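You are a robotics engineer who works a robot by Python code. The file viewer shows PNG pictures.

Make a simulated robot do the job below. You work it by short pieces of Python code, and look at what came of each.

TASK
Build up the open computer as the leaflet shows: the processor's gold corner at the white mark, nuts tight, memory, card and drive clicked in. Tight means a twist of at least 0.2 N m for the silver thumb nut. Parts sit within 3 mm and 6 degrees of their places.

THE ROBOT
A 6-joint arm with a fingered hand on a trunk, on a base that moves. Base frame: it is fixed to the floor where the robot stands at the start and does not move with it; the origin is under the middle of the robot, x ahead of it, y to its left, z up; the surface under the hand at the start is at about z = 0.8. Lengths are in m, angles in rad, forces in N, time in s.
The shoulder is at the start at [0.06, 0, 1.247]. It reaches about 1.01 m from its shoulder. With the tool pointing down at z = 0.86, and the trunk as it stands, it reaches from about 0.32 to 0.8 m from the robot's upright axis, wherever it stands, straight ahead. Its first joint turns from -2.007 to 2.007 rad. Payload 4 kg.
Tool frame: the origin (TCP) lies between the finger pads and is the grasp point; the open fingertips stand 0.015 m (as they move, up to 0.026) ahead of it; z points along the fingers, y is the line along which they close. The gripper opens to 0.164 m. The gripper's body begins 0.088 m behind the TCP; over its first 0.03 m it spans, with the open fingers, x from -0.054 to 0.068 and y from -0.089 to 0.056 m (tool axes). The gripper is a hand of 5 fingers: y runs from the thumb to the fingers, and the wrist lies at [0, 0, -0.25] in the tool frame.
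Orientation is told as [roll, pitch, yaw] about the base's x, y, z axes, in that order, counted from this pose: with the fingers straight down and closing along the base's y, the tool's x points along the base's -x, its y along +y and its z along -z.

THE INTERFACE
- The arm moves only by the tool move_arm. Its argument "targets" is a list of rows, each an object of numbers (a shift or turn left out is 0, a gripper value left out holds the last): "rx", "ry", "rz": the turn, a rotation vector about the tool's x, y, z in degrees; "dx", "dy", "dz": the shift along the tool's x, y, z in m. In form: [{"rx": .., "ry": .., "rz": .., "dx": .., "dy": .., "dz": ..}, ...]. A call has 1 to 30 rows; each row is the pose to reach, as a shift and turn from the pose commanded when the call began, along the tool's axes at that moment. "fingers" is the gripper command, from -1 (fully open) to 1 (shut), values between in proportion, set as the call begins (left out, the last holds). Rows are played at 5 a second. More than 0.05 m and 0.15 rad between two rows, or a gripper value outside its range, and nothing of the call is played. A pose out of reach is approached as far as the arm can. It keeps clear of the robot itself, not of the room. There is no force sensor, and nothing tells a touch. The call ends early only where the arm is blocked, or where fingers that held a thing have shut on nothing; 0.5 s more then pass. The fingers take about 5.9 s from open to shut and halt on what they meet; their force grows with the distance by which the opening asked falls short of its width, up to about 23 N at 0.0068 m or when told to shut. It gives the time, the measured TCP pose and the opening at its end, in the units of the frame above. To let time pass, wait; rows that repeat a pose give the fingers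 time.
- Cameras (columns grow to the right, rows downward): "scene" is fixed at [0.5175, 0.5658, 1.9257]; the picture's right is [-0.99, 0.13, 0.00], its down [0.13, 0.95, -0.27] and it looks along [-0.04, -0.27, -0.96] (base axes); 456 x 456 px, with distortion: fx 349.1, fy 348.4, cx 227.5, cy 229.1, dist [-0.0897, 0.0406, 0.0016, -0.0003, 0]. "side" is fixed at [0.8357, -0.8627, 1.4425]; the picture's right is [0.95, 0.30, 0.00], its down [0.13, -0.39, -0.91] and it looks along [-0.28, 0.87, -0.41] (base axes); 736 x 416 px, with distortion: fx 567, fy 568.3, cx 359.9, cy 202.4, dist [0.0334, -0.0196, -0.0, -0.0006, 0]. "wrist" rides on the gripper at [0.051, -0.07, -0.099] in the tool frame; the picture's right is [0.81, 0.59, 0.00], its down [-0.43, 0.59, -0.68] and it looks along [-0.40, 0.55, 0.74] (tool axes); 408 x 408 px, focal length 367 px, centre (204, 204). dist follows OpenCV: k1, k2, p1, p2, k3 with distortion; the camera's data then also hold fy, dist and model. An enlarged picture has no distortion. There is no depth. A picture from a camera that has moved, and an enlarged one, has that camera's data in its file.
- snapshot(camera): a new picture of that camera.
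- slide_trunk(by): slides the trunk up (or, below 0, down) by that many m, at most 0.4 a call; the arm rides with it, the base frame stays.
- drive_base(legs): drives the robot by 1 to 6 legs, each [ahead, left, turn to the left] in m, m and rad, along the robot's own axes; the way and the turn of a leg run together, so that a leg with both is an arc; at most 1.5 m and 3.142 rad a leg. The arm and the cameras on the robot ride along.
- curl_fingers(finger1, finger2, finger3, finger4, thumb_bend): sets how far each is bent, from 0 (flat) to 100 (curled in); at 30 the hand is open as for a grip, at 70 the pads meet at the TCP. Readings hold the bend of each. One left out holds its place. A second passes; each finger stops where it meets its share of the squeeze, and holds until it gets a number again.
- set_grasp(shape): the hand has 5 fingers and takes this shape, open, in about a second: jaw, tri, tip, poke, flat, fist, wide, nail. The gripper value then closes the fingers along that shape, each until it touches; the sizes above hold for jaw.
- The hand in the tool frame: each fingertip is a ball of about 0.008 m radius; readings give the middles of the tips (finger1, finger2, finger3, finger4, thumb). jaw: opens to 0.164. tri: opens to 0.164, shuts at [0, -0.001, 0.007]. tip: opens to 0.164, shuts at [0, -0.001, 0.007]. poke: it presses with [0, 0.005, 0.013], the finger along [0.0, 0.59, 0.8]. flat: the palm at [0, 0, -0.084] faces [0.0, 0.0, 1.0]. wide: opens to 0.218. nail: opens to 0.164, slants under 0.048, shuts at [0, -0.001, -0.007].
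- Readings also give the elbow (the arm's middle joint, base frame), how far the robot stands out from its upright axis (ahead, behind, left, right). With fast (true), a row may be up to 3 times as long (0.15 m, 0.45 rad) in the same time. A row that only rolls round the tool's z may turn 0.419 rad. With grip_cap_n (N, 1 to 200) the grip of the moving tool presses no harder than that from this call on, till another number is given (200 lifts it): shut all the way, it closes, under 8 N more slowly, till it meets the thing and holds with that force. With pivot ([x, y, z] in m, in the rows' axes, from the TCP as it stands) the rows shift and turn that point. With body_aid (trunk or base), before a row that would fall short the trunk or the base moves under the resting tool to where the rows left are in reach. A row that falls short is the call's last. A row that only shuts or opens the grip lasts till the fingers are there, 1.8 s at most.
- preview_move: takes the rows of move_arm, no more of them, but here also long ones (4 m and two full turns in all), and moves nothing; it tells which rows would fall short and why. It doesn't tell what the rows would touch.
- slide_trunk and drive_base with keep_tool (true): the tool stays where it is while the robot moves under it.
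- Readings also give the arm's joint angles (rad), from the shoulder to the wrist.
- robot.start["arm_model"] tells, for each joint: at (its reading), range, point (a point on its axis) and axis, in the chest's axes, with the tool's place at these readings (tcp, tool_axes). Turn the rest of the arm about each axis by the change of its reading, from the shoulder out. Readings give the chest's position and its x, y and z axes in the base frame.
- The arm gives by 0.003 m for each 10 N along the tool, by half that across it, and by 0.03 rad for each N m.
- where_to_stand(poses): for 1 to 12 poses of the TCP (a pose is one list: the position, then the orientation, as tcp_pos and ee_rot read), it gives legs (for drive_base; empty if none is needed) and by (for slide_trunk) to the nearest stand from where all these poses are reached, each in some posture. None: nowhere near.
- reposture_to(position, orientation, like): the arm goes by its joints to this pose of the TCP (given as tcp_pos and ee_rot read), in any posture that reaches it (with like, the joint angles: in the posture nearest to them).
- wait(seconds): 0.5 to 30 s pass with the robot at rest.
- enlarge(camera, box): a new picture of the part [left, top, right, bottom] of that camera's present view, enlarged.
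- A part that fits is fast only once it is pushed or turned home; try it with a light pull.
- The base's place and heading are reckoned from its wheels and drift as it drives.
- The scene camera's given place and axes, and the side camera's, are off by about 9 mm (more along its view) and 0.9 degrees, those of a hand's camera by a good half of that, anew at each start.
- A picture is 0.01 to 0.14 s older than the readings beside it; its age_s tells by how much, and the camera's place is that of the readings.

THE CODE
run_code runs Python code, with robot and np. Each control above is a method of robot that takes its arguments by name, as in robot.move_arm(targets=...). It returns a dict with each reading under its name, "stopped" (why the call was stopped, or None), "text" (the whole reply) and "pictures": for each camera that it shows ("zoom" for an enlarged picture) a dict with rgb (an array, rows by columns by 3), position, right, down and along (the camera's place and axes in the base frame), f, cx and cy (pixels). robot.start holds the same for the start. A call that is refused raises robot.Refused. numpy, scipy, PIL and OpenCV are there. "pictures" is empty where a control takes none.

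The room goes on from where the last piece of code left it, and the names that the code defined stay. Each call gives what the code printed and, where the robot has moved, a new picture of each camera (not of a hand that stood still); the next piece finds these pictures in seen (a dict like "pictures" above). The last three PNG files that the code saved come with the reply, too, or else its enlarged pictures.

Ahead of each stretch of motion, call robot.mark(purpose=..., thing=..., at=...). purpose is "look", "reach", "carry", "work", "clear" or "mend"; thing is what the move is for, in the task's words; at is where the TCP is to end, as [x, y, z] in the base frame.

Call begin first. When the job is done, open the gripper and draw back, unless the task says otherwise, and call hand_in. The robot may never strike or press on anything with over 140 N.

Request:
begin()

```text
The code runs in /workdir/runs/start0.
clock: 0.0
tcp_pos: [0.4693, 0.2245, 1.0515]
ee_rot: [0.0, 0.0, -0.001]
grip_width: 0.164
shape: jaw
bend: [30.0, 30.0, 30.0, 30.0, 30.0]
fingertips: [[0.0855, -0.0285, 0.0071], [0.053, 0.0732, 0.0068], [-0.053, 0.0734, 0.0068], [-0.0849, -0.0282, 0.0068], [0.0001, -0.0907, 0.0076]]
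joint angles: [-0.499, 0.344, 0.0, 2.03, 0.0, 0.768, -1.072]
elbow: [0.1941, 0.0718, 1.5678]
trunk travel left (down, up): [-0.775, 0.215]
robot x, y, heading: [0.0005, 0.0019, -0.005]
stands out: [0.565, 0.308, 0.309, 0.308]
chest position: [0.0021, 0.0014, 1.2485]
chest axes: [[1.0, 0.0, -0.0011], [0.0, 1.0, -0.0017], [0.0011, 0.0017, 1.0]]
at 0 s; pictures: scene, wrist, side
```

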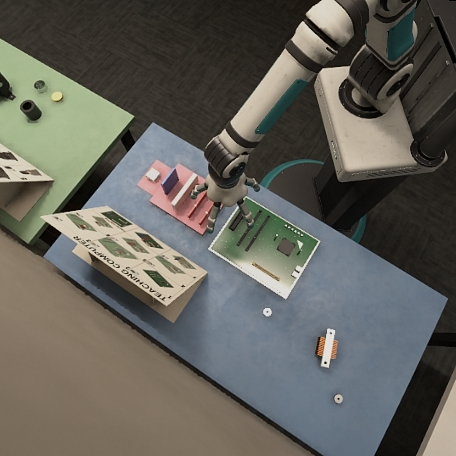

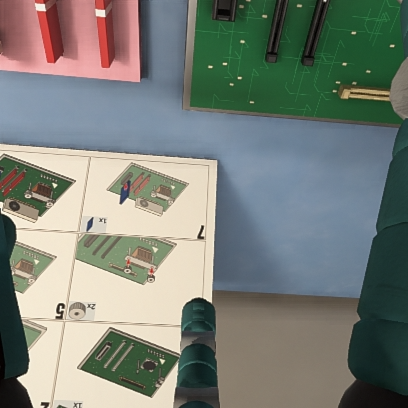

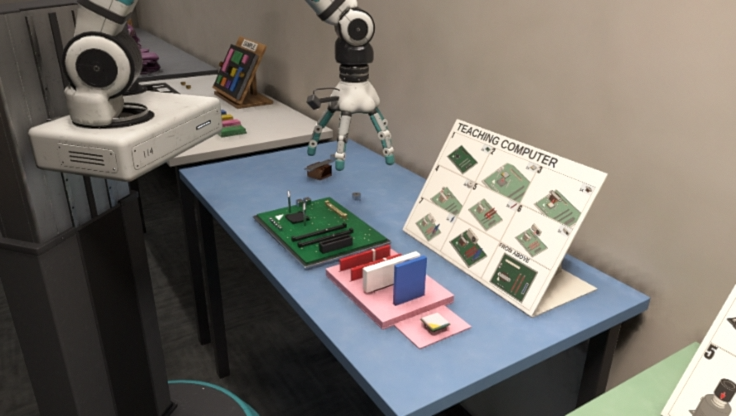

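```python
print(robot.start.keys())
print(robot.start['arm_model'])
r=robot.enlarge(camera='side',box=[400,110,620,320])
print(r['text'])
z=r['pictures']['zoom']; print(z['rgb'].shape, {k:v for k,v in z.items() if k!='rgb'})
r=robot.enlarge(camera='side',box=[240,170,480,350])
r=robot.enlarge(camera='scene',box=[30,190,220,330])
```

```text
dict_keys(['stopped', 'text', 'clock', 'tcp_pos', 'ee_rot', 'grip_width', 'shape', 'bend', 'fingertips', 'joint angles', 'elbow', 'trunk travel left (down, up)', 'robot x, y, heading', 'stands out', 'chest position', 'chest axes', 'pictures', 'arm_model'])
{'at': [-0.49934, 0.34348, 0.0, 2.03052, 0.0007, 0.76725, -1.07198], 'range': [[-1.95477, 1.95477], [-0.31416, 2.70526], [0.0, 0.0], [0.03491, 2.56563], [-2.86234, 2.86234], [-1.41372, 1.41372], [-3.00197, 3.00197]], 'point': [[0.0587, -0.0019, -0.0996], [0.0586, -0.0021, 0.0004], [0.0898, 0.0148, 0.1001], [0.1948, 0.0719, 0.3197], [0.2983, 0.1284, 0.2539], [0.4661, 0.2201, 0.0564], [0.4662, 0.2203, -0.0136]], 'axis': [[0.0011, 0.0017, -1.0], [-0.4789, 0.8779, 0.0009], [0.0, 0.0, 0.0], [-0.4789, 0.8779, 0.0009], [0.6104, 0.3337, -0.7184], [-0.4784, 0.8781, 0.0014], [0.0011, 0.0022, -1.0]], 'slides': [False, False, False, False, False, False, False], 'tcp': [0.4664, 0.2207, -0.1936], 'tool_axes': [[-1.0, 0.0, -0.0011], [0.0, 1.0, 0.0022], [0.0011, 0.0022, -1.0]]}
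1.99 times; it has an f, cx and cy of its own
(416, 736, 3) {'position': array([ 0.8357, -0.8627,  1.4425]), 'right': array([0.9524, 0.305 , 0.    ]), 'down': array([ 0.1263, -0.3946, -0.9101]), 'along': array([-0.2776,  0.8668, -0.4143]), 'f': 1127.2, 'cx': 70.9, 'cy': 183.0, 'age_s': 0.124}
at 0 s; pictures: 002_zoom.png, 003_zoom.png, 004_zoom.png
```

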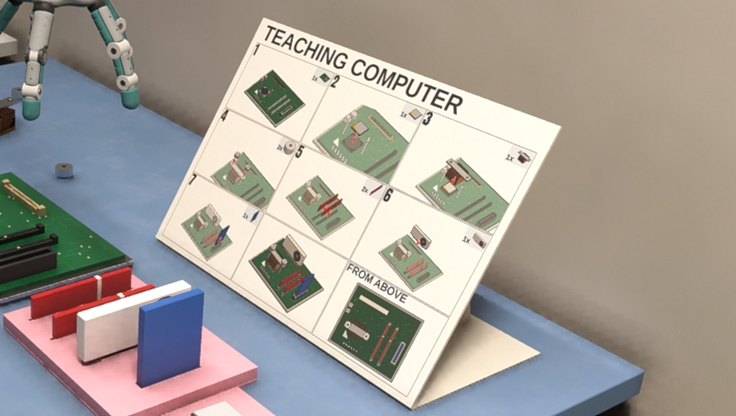

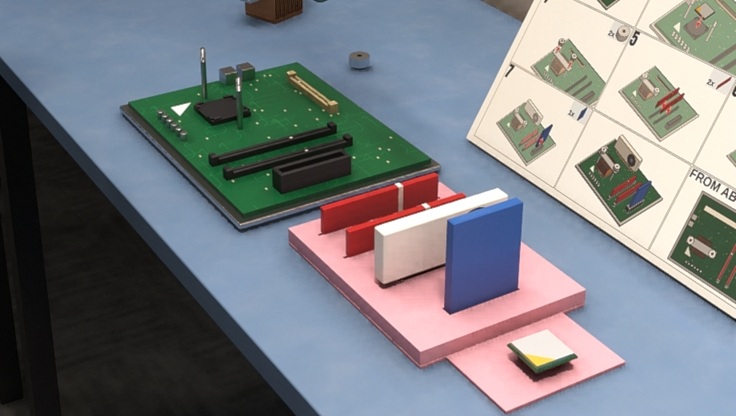

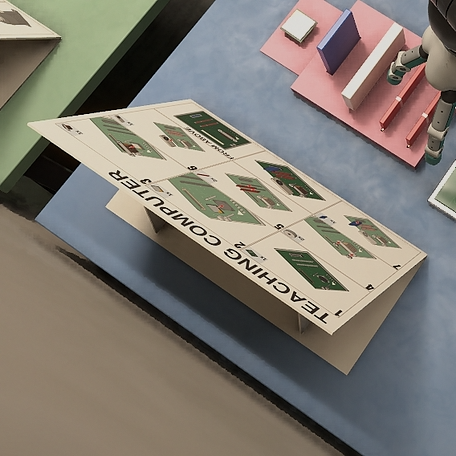

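```python
from PIL import Image
import cv2
def zoom(cam,box):
    r=robot.enlarge(camera=cam,box=box); return r['pictures']['zoom']
def save(name,img):
    Image.fromarray(np.asarray(img).astype(np.uint8)).save(name)
Z={}
Z['a']=zoom('side',[440,140,540,210])
Z['b']=zoom('side',[500,165,600,235])
Z['c']=zoom('side',[410,178,510,248])
for k in 'abc': save(k+'.png',cv2.resize(Z[k]['rgb'],None,fx=1.6,fy=1.6,interpolation=cv2.INTER_CUBIC))
```

```text
at 0 s; pictures: a.png, b.png, c.png
```

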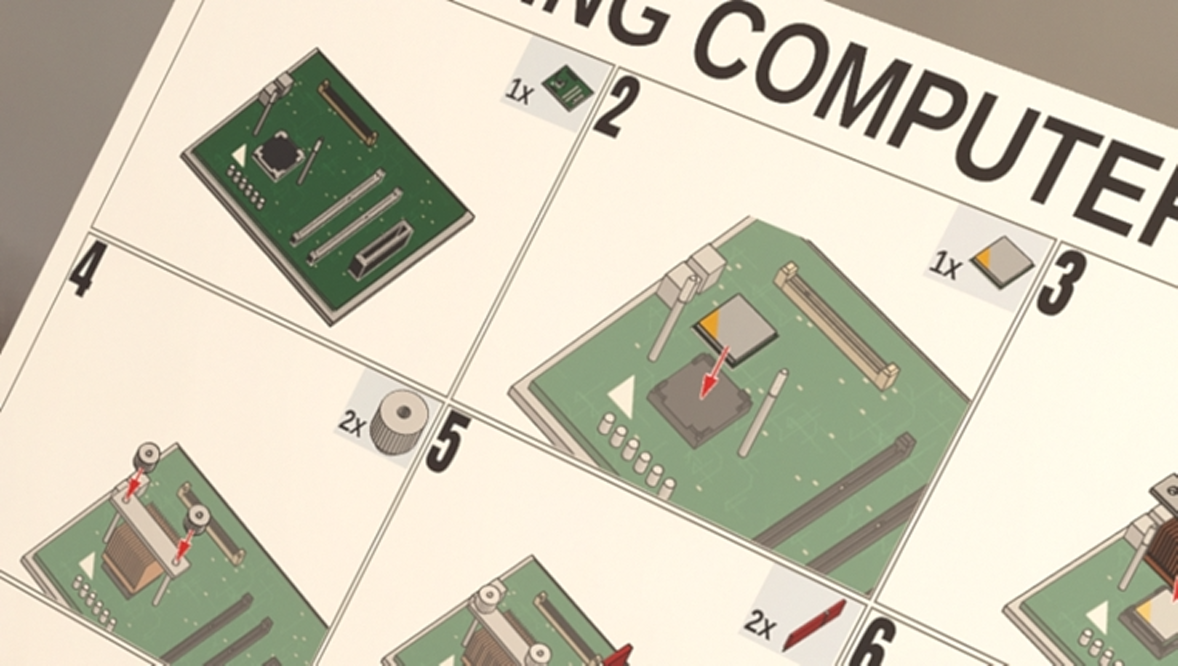

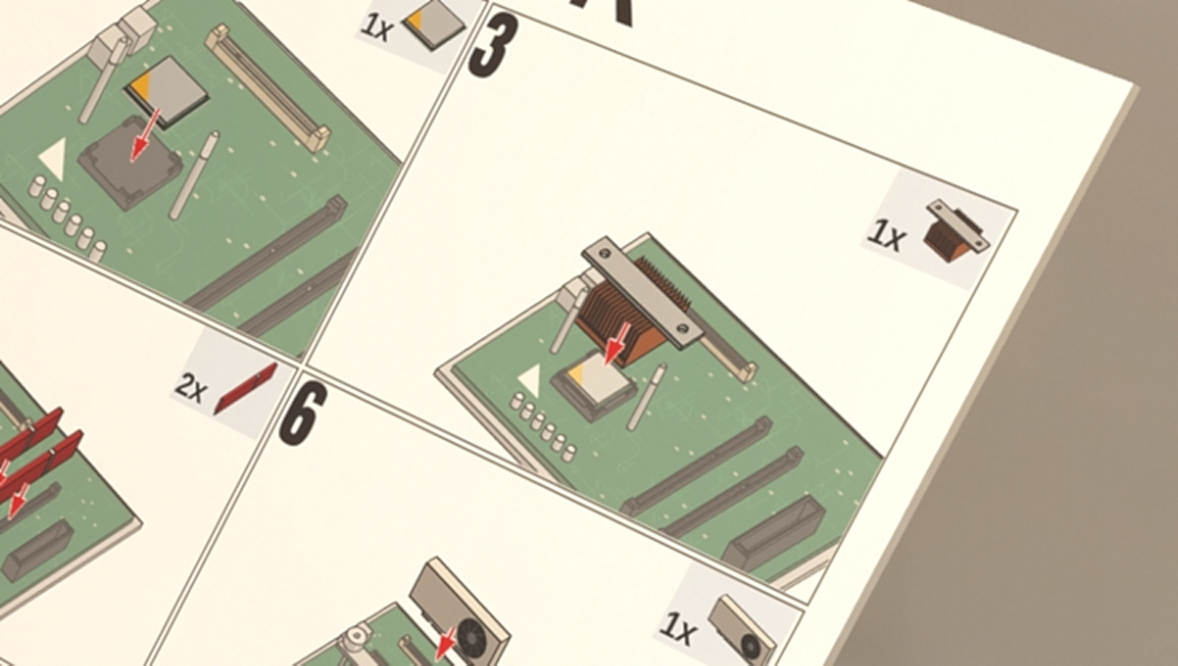

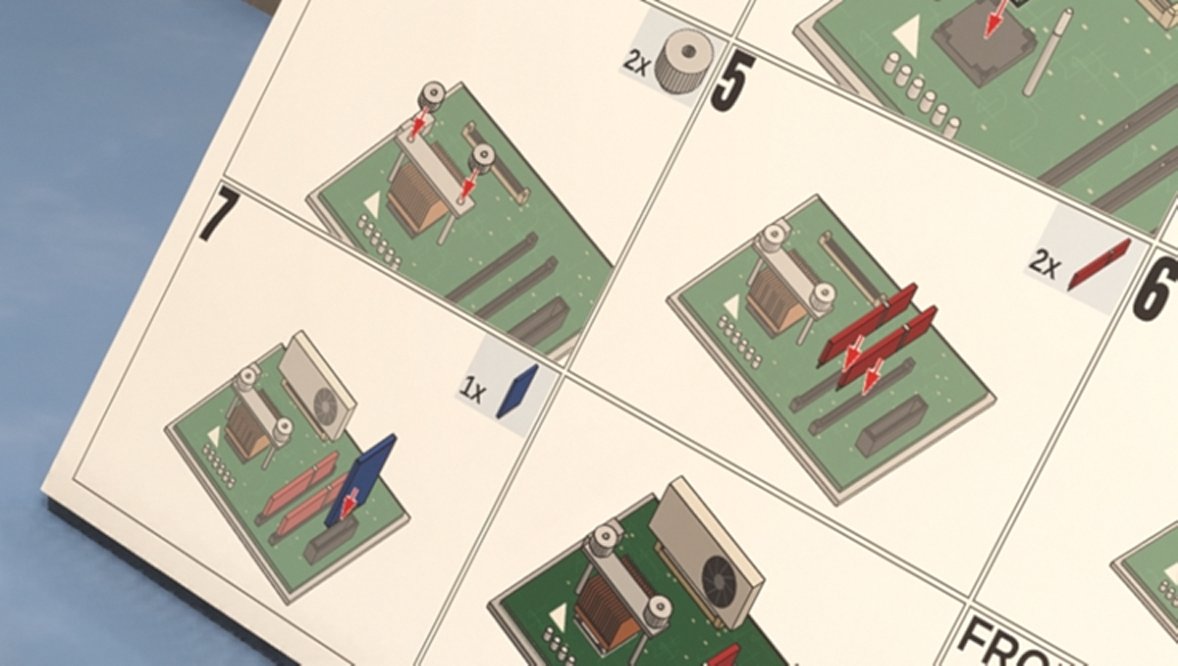

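```python
Z['a']=zoom('side',[440,195,540,265])
Z['b']=zoom('side',[480,205,580,275])
Z['c']=zoom('side',[460,240,560,310])
for k in 'abc': save(k+'.png',cv2.resize(Z[k]['rgb'],None,fx=1.6,fy=1.6,interpolation=cv2.INTER_CUBIC))
```

```text
at 0 s; pictures: a.png, b.png, c.png
```

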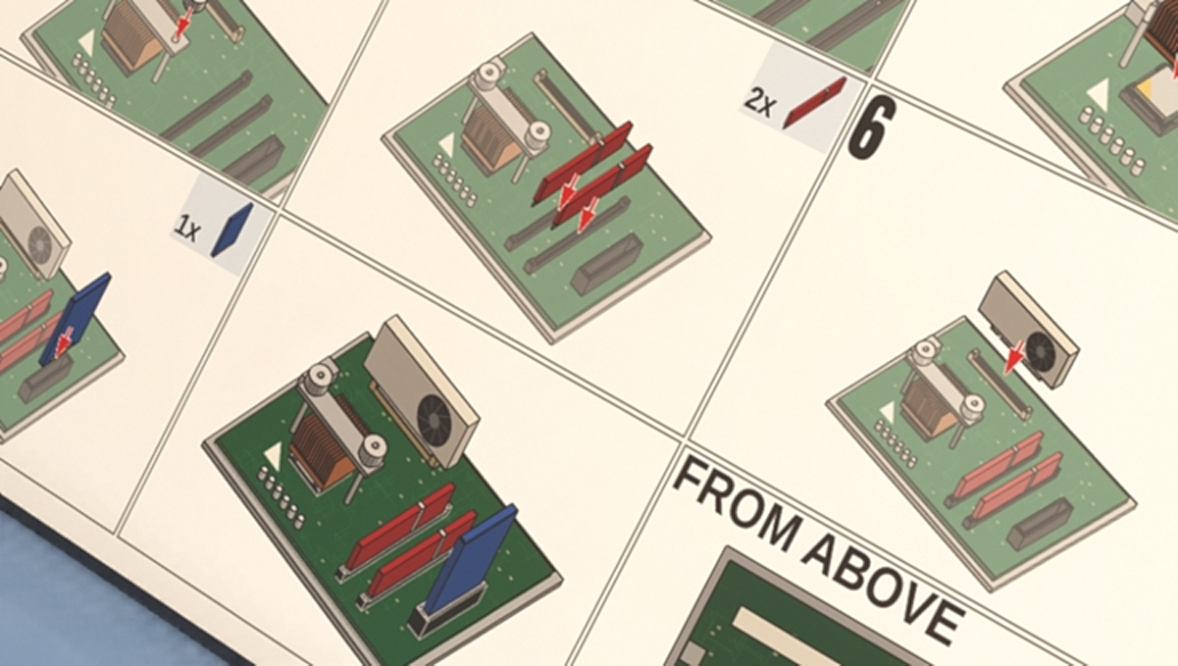

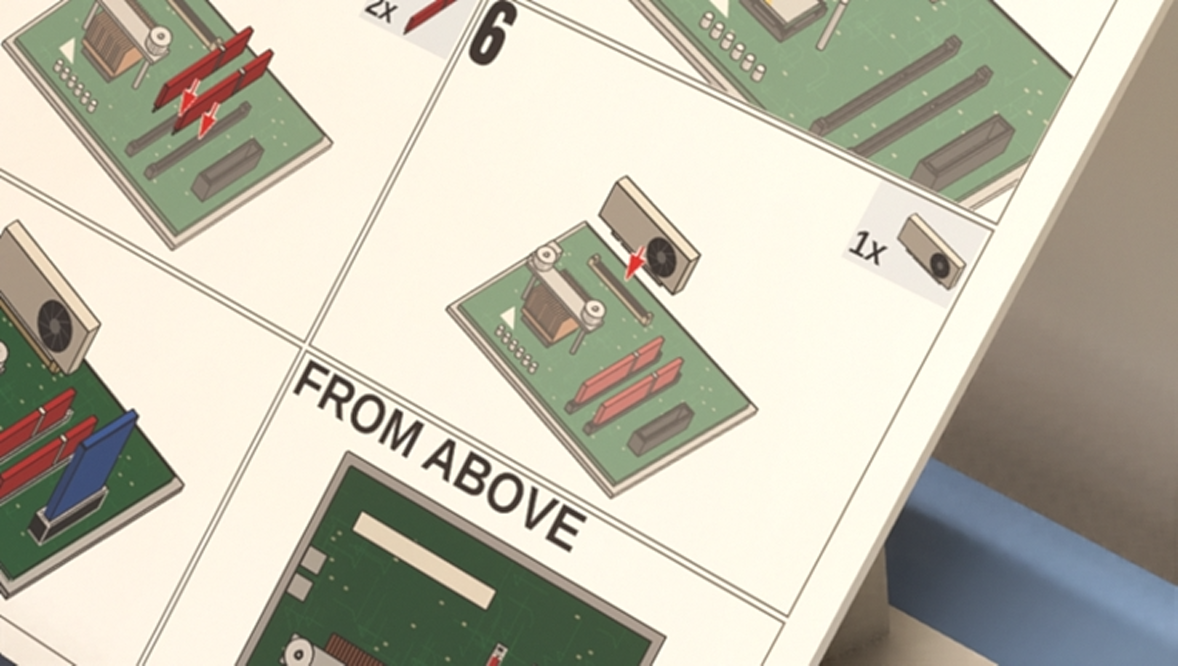

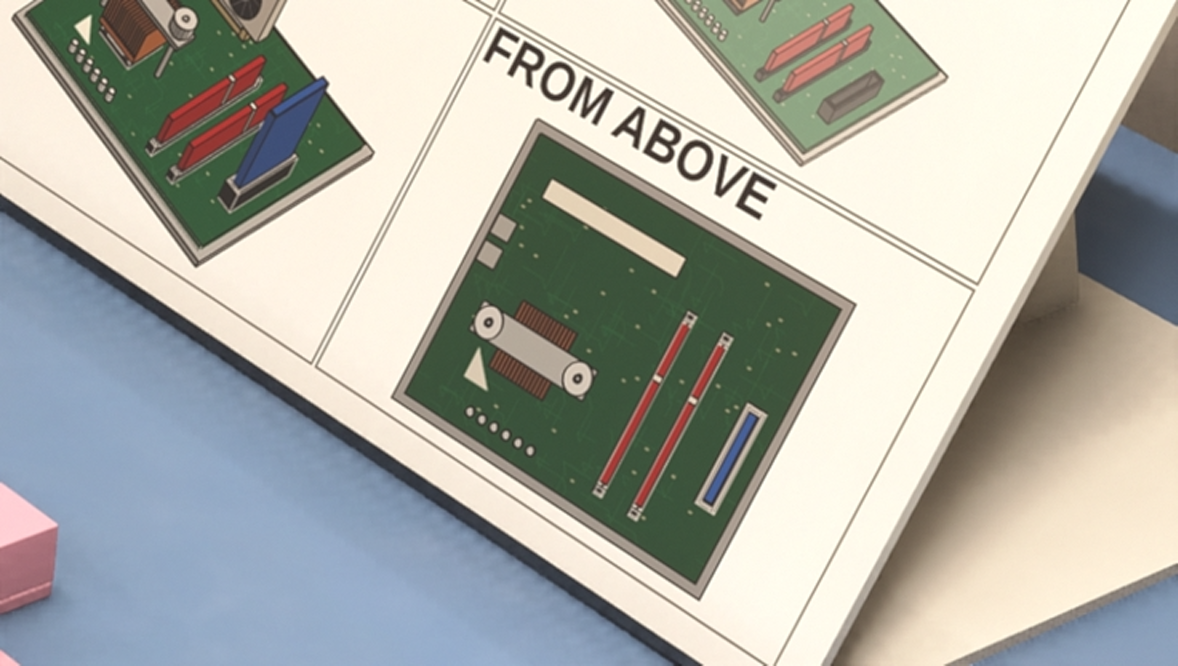

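```python
Z['s_board']=zoom('side',[250,185,395,270])
Z['s_parts']=zoom('side',[320,240,475,350])
Z['s_cool']=zoom('side',[290,130,410,210])
for k in ['s_board','s_parts','s_cool']: save(k+'.png',cv2.resize(Z[k]['rgb'],None,fx=2,fy=2,interpolation=cv2.INTER_CUBIC))
```

```text
at 0 s; pictures: s_board.png, s_parts.png, s_cool.png
```

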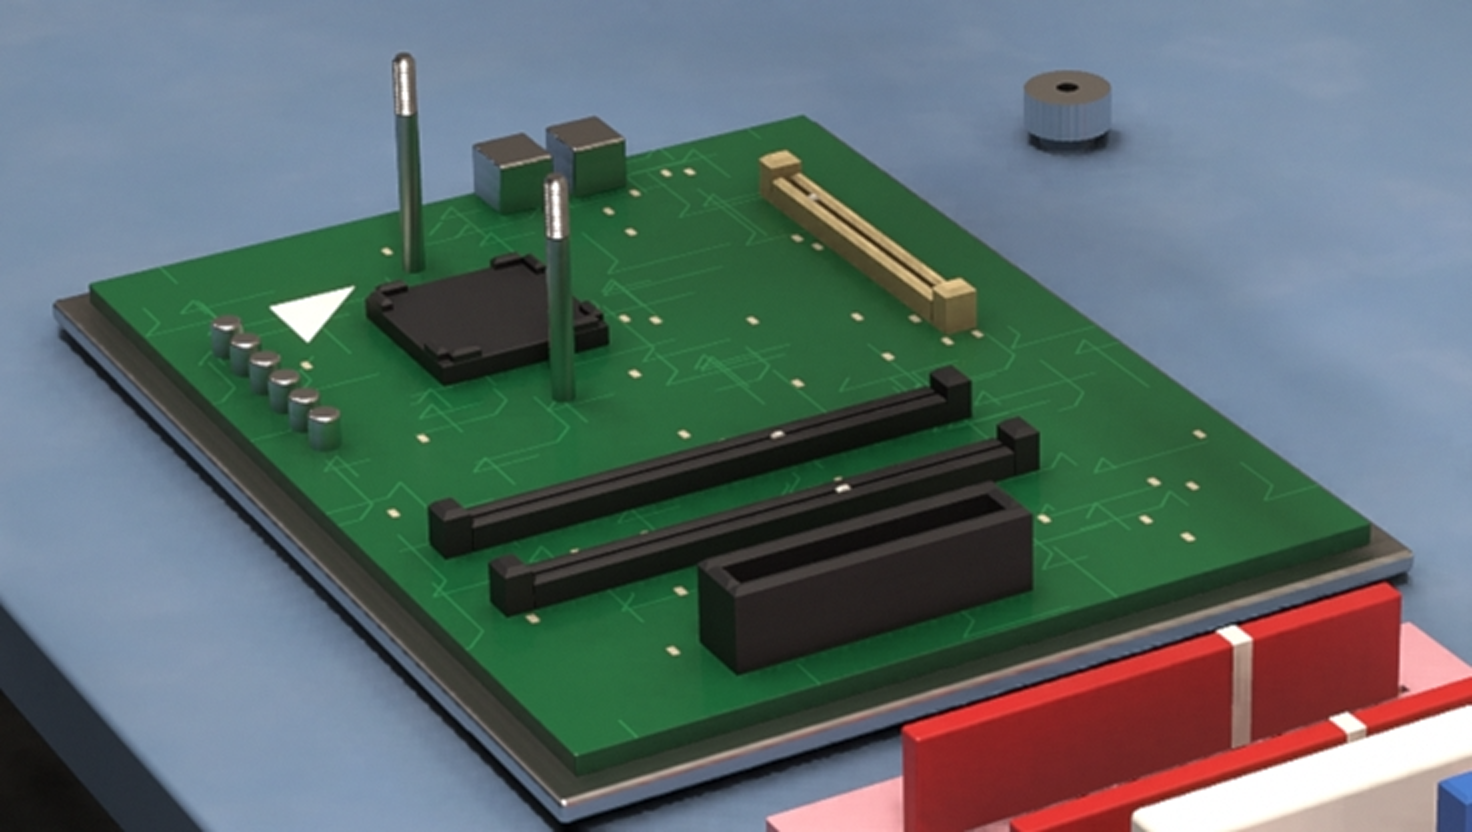

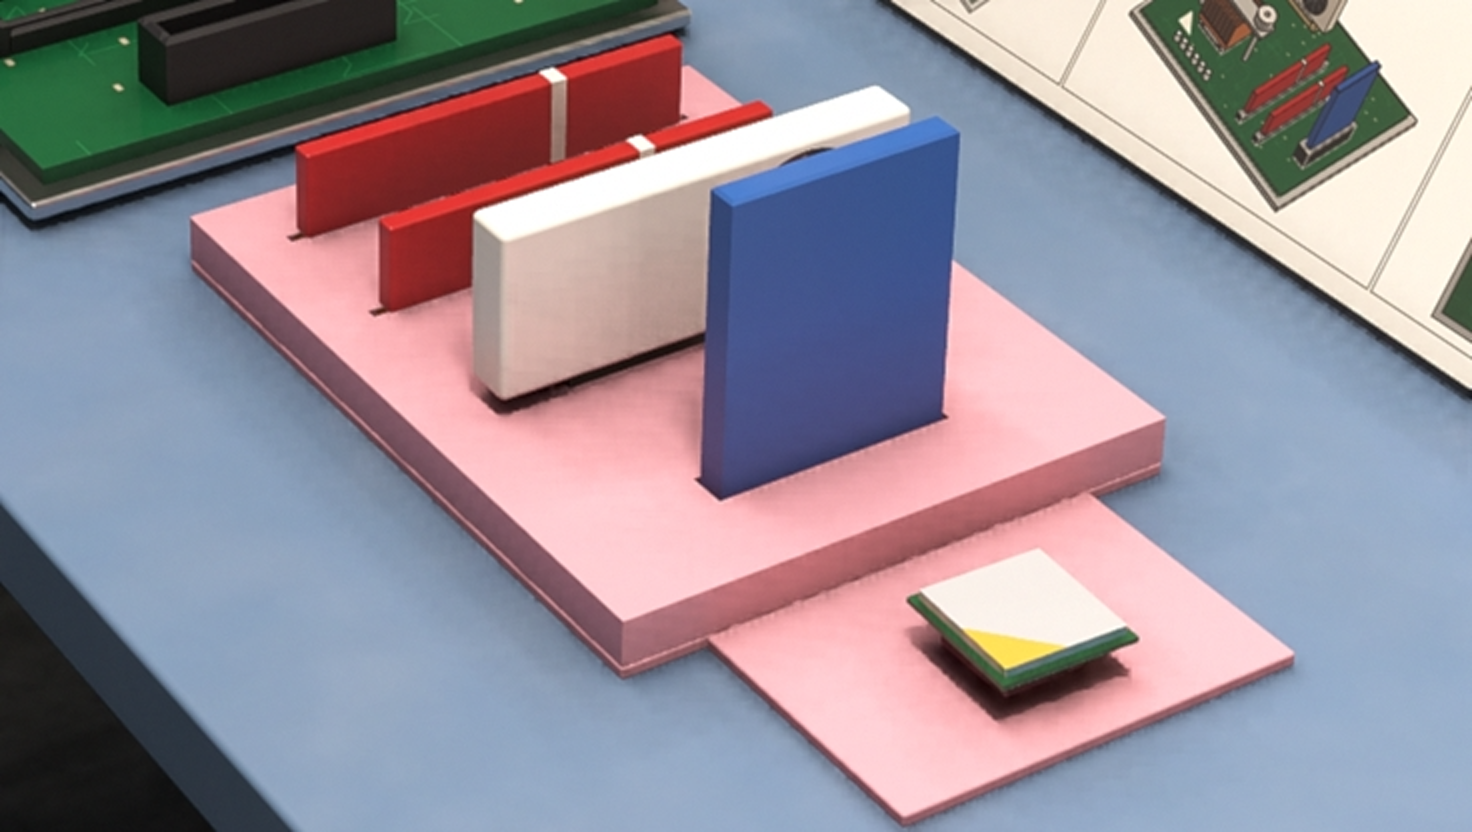

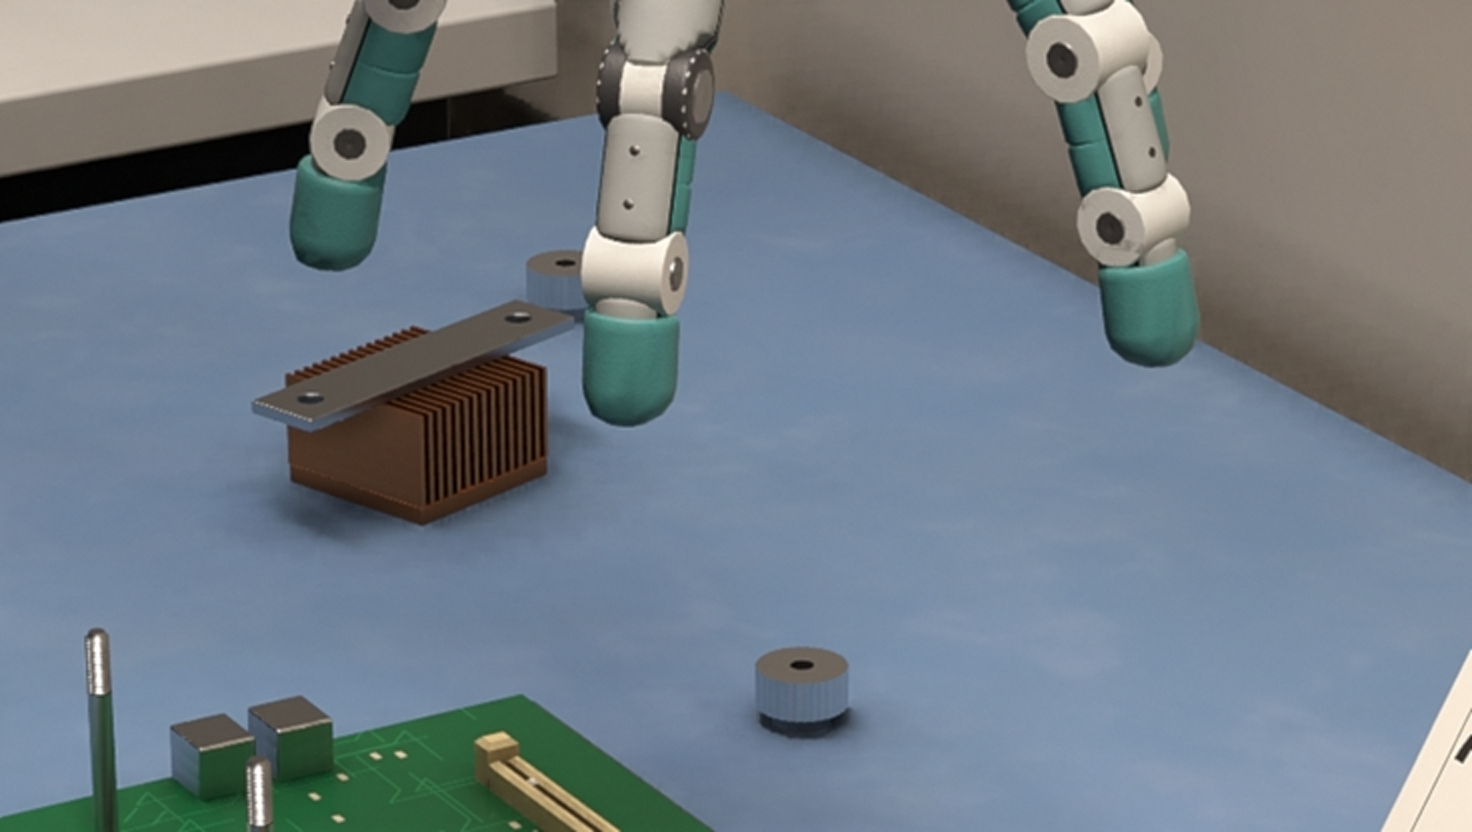

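```python
Z['t_board']=zoom('scene',[205,190,325,310])
Z['t_parts']=zoom('scene',[130,150,220,240])
Z['t_cool']=zoom('scene',[250,300,360,410])
for k in ['t_board','t_parts','t_cool']: save(k+'.png',cv2.resize(Z[k]['rgb'],None,fx=2,fy=2,interpolation=cv2.INTER_CUBIC))
```

```text
at 0 s; pictures: t_board.png, t_parts.png, t_cool.png
```

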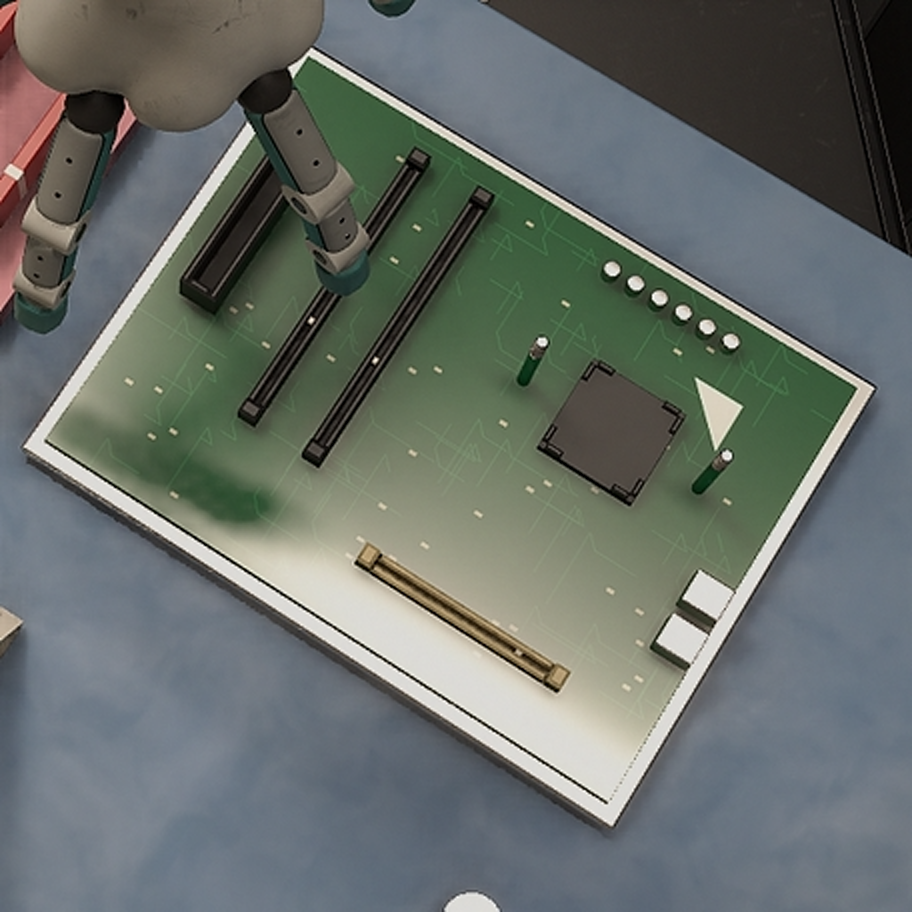

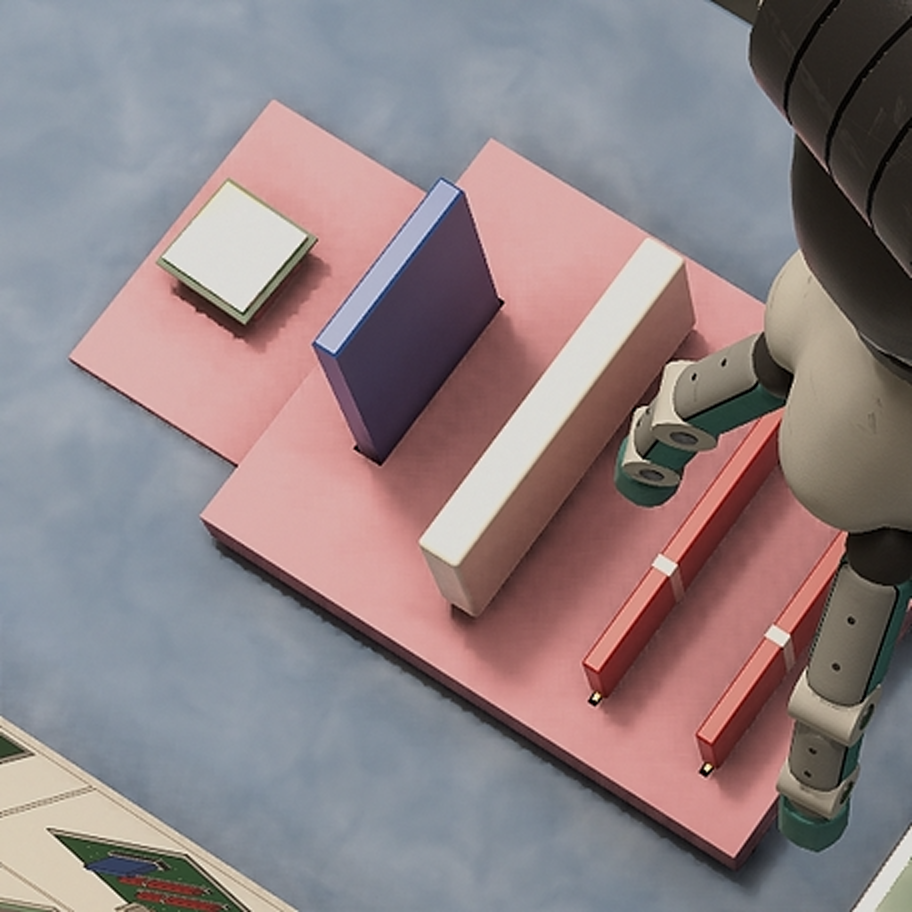

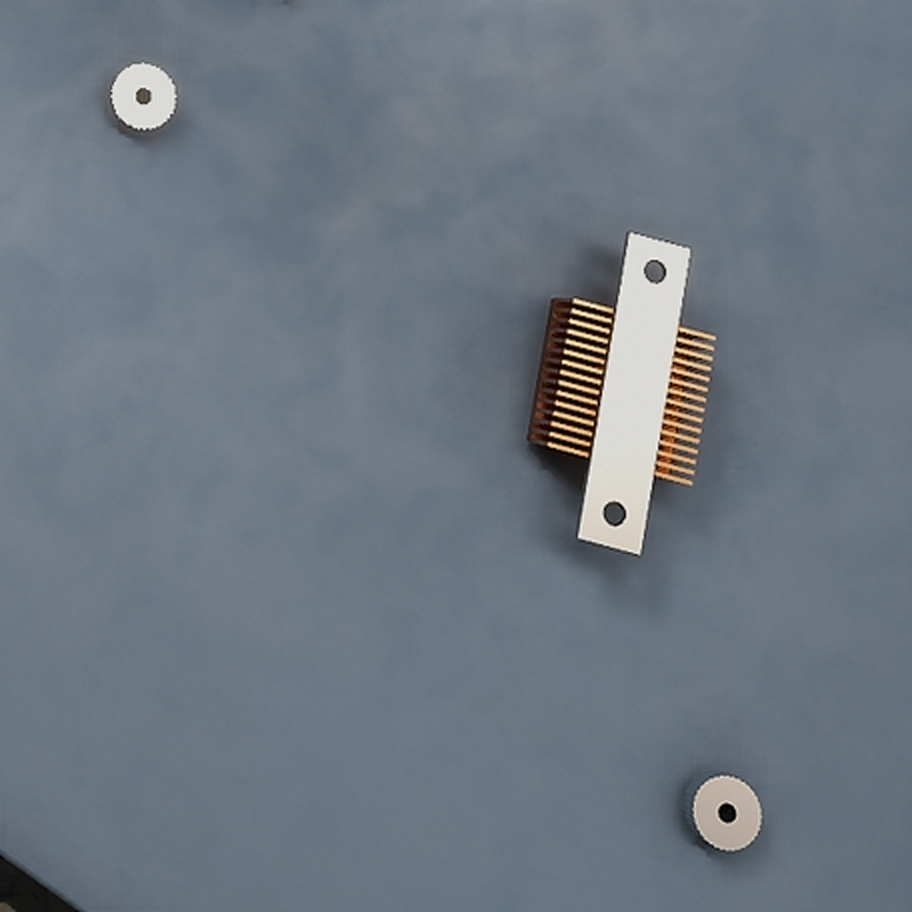

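```python
from scipy.spatial.transform import Rotation as Rot
from scipy.optimize import least_squares
np.set_printoptions(precision=4,suppress=True,linewidth=160)
def camR(p):
    R=np.stack([p['right'],p['down'],p['along']],1).astype(float)
    u,s,vt=np.linalg.svd(R); return u@vt
def ray0(p,uv):
    d=camR(p)@np.array([(uv[0]-p['cx'])/p['f'],(uv[1]-p['cy'])/p['f'],1]); return np.array(p['position'],float),d/np.linalg.norm(d)
def tri_rays(rays):
    A=np.zeros((3,3));b=np.zeros(3)
    for o,d in rays:
        M=np.eye(3)-np.outer(d,d);A+=M;b+=M@o
    X=np.linalg.solve(A,b)
    return X,[np.linalg.norm(np.cross(X-o,d)) for o,d in rays]
h=lambda u,v:((u+.5)/2-.5,(v+.5)/2-.5)
pairs={'studA':('s_board',(403,57),'t_board',(727,455)),'studB':('s_board',(555,178),'t_board',(542,342)),
'key1':('s_board',(777,434),'t_board',(375,360)),'key2':('s_board',(842,488),'t_board',(311,320)),
'b0':('s_board',(90,285),'t_board',(858,389)),'b1':('s_board',(577,757),'t_board',(311,57)),'b2':('s_board',(1369,523),'t_board',(46,441)),'b3':('s_board',(804,116),'t_board',(608,800)),
'nut1':('s_cool',(802,664),'t_cool',(143,96)),'nut2':('s_cool',(566,263),'t_cool',(727,813)),
'ch1':('s_cool',(310,398),'t_cool',(655,271)),'ch2':('s_cool',(518,317),'t_cool',(614,513)),
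'cpu0':('s_parts',(1006,670),'t_parts',(229,182)),'cpu2':('s_parts',(1039,549),'t_parts',(238,310)),
}
for k,(a,ua,b,ub) in pairs.items():
    print(k,*tri_rays([ray0(Z[a],h(*ua)),ray0(Z[b],h(*ub))]))
Z['w0a']=zoom('wrist',[180,0,408,228])
Z['w0b']=zoom('wrist',[0,0,160,160])
for k in ['w0a','w0b']: save(k+'.png',cv2.resize(Z[k]['rgb'],None,fx=2,fy=2,interpolation=cv2.INTER_CUBIC))
print({k:v for k,v in Z['w0a'].items() if k!='rgb'})
print({k:v for k,v in robot.start['pictures']['wrist'].items() if k!='rgb'})
print({k:v for k,v in robot.start['pictures']['scene'].items() if k!='rgb'})
print({k:v for k,v in robot.start.items() if k not in('pictures','text','arm_model')})
import time
```

```text
studA [0.2536 0.3639 0.8616] [np.float64(0.004031243361599388), np.float64(0.004031243361599406)]
studB [0.3213 0.3058 0.8614] [np.float64(0.00396279163957466), np.float64(0.003962791639574469)]
key1 [0.3855 0.2907 0.8069] [np.float64(0.0042804114986400915), np.float64(0.004280411498640104)]
key2 [0.4107 0.2689 0.8068] [np.float64(0.004231194367647123), np.float64(0.00423119436764713)]
b0 [0.1746 0.3302 0.7985] [np.float64(0.0044179292920273755), np.float64(0.004417929292027519)]
b1 [0.3921 0.1429 0.7981] [np.float64(0.003417743273996169), np.float64(0.0034177432739962072)]
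b2 [0.5341 0.306  0.7987] [np.float64(0.003898304444118697), np.float64(0.003898304444118749)]
b3 [0.3168 0.4924 0.7991] [np.float64(0.004217637886941423), np.float64(0.004217637886941351)]
nut1 [0.3823 0.535  0.7995] [np.float64(0.004582532271733495), np.float64(0.004582532271733375)]
nut2 [0.2094 0.8207 0.7979] [np.float64(0.004838615951248679), np.float64(0.004838615951248721)]
ch1 [0.2013 0.6264 0.8216] [np.float64(0.004456242129725163), np.float64(0.004456242129725193)]
ch2 [0.2351 0.7094 0.8214] [np.float64(0.00463514685321735), np.float64(0.004635146853217241)]
cpu0 [ 0.7061 -0.0113  0.8025] [np.float64(0.0024402305548358754), np.float64(0.002440230554835892)]
cpu2 [0.7056 0.0384 0.8039] [np.float64(0.003327734613446163), np.float64(0.0033277346134461053)]
{'position': array([0.4187, 0.1549, 1.1489]), 'right': array([-0.8093,  0.5873,  0.0002]), 'down': array([0.4331, 0.5965, 0.6758]), 'along': array([ 0.3968,  0.547 , -0.7372]), 'f': 657.4, 'cx': 42.9, 'cy': 365.1, 'age_s': 0.104}
{'position': array([0.4187, 0.1549, 1.1489]), 'right': array([-0.8093,  0.5873,  0.0002]), 'down': array([0.4331, 0.5965, 0.6758]), 'along': array([ 0.3968,  0.547 , -0.7372]), 'f': 367.4, 'cx': 204.0, 'cy': 204.0, 'age_s': 0.104}
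{'position': array([0.5175, 0.5658, 1.9257]), 'right': array([-0.9909,  0.1348,  0.    ]), 'down': array([ 0.1297,  0.9534, -0.2726]), 'along': array([-0.0367, -0.2701, -0.9621]), 'f': 349.1, 'cx': 227.5, 'cy': 229.1, 'fy': 348.4, 'dist': array([-0.0897,  0.0406,  0.0016, -0.0003,  0.    ]), 'model': 'radial', 'age_s': 0.128}
{'stopped': None, 'clock': 0.0, 'tcp_pos': [0.4693, 0.2245, 1.0515], 'ee_rot': [0.0, 0.0, -0.001], 'grip_width': 0.164, 'shape': 'jaw', 'bend': [30.0, 30.0, 30.0, 30.0, 30.0], 'fingertips': [[0.0855, -0.0285, 0.0071], [0.053, 0.0732, 0.0068], [-0.053, 0.0734, 0.0068], [-0.0849, -0.0282, 0.0068], [0.0001, -0.0907, 0.0076]], 'joint angles': [-0.499, 0.344, 0.0, 2.03, 0.0, 0.768, -1.072], 'elbow': [0.1941, 0.0718, 1.5678], 'trunk travel left (down, up)': [-0.775, 0.215], 'robot x, y, heading': [0.0005, 0.0019, -0.005], 'stands out': [0.565, 0.308, 0.309, 0.308], 'chest position': [0.0021, 0.0014, 1.2485], 'chest axes': [[1.0, 0.0, -0.0011], [0.0, 1.0, -0.0017], [0.0011, 0.0017, 1.0]]}
at 0 s; pictures: w0a.png, w0b.png
```

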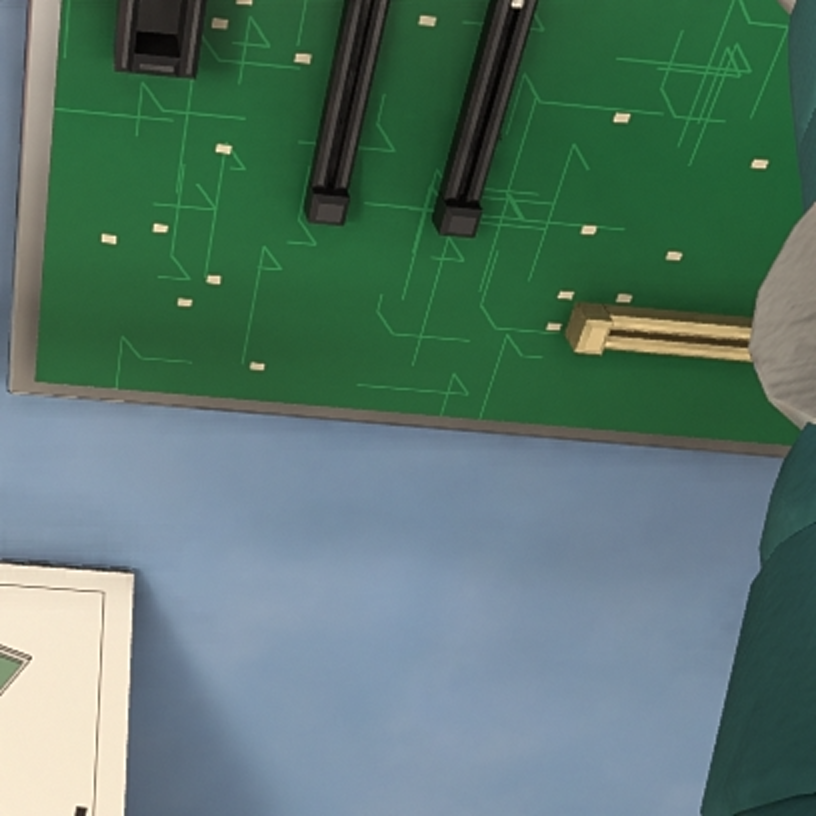

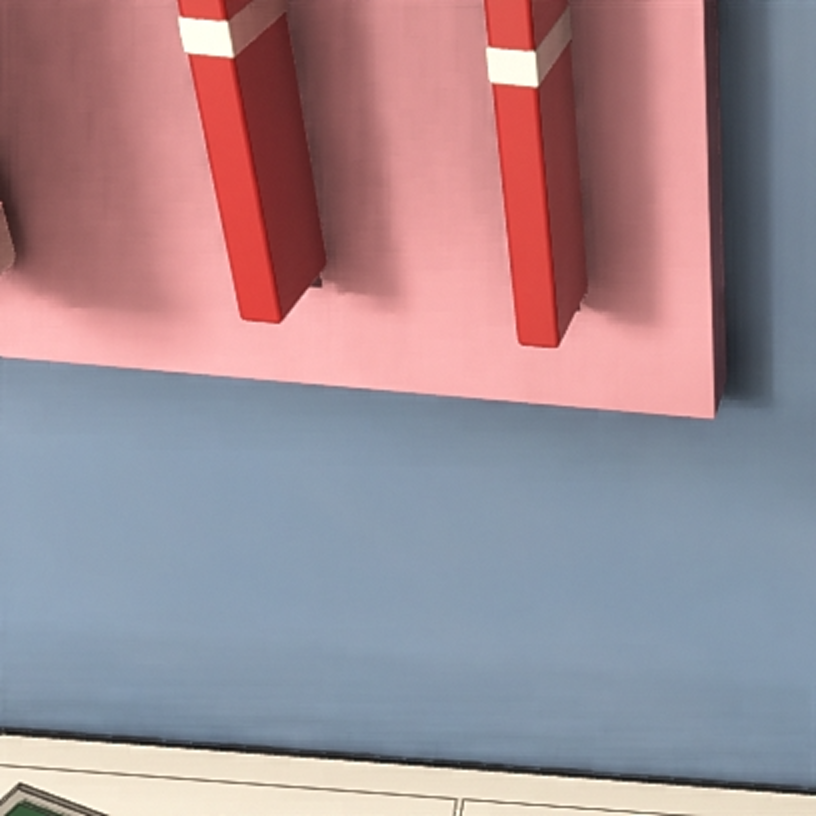

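```python
import pickle,os
def mosaic(cam,box,zf=6):
    W,H={'scene':(456,456),'side':(736,416),'wrist':(408,408)}[cam]
    tw,th=W/zf,H/zf
    nx=max(1,int(np.ceil((box[2]-box[0]-tw)/(tw*0.9)))+1); ny=max(1,int(np.ceil((box[3]-box[1]-th)/(th*0.9)))+1)
    xs=np.linspace(box[0],max(box[0],box[2]-tw),nx); ys=np.linspace(box[1],max(box[1],box[3]-th),ny)
    T=[]
    for y in ys:
        for x in xs:
            x=min(max(x,0),W-tw);y=min(max(y,0),H-th)
            T.append(zoom(cam,[float(x),float(y),float(x+tw),float(y+th)]))
    f=T[0]['f']
    x0=min(-t['cx']/t['f'] for t in T);x1=max((W-t['cx'])/t['f'] for t in T)
    y0=min(-t['cy']/t['f'] for t in T);y1=max((H-t['cy'])/t['f'] for t in T)
    MW,MH=int((x1-x0)*f),int((y1-y0)*f);cx,cy=-x0*f,-y0*f
    acc=np.zeros((MH,MW,3),np.float32);wt=np.zeros((MH,MW),np.float32)
    wx=np.minimum(np.arange(W)+.5,W-.5-np.arange(W));wy=np.minimum(np.arange(H)+.5,H-.5-np.arange(H))
    w=np.minimum(np.minimum.outer(wy,wx),25).astype(np.float32)**2
    for t in T:
        s=f/t['f']
        M=np.array([[s,0,cx-s*t['cx']+.5*s-.5],[0,s,cy-s*t['cy']+.5*s-.5]])
        ww=cv2.warpAffine(w,M,(MW,MH))
        acc+=cv2.warpAffine(t['rgb'].astype(np.float32),M,(MW,MH),flags=cv2.INTER_CUBIC,borderMode=cv2.BORDER_REPLICATE)*ww[...,None];wt+=ww
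    out={k:np.array(T[0][k],float) for k in('position','right','down','along')}
    out.update(rgb=np.clip(acc/np.maximum(wt,1e-6)[...,None],0,255).astype(np.uint8),f=f,cx=cx,cy=cy,cam=cam)
    return out
t=time.time()
P={}
P['t0']=mosaic('scene',[130,130,360,415])
P['s0']=mosaic('side',[245,20,480,355])
P['w0']=mosaic('wrist',[0,0,408,408],zf=3)
print(time.time()-t)
for k in P: print(k,P[k]['rgb'].shape,P[k]['f'],P[k]['cx'],P[k]['cy']); save(k+'.png',P[k]['rgb'])
print(robot.snapshot(camera='wrist')['text'])
```

```text
22.313868522644043
t0 (1723, 1399, 3) 2049.6 592.7051502794139 596.4604912696063
s0 (2006, 1410, 3) 3408.9 689.7307287841846 1092.1
w0 (1224, 1224, 3) 1102.2 612.0 612.0
taken
at 0 s; pictures: t0.png, w0.png
```

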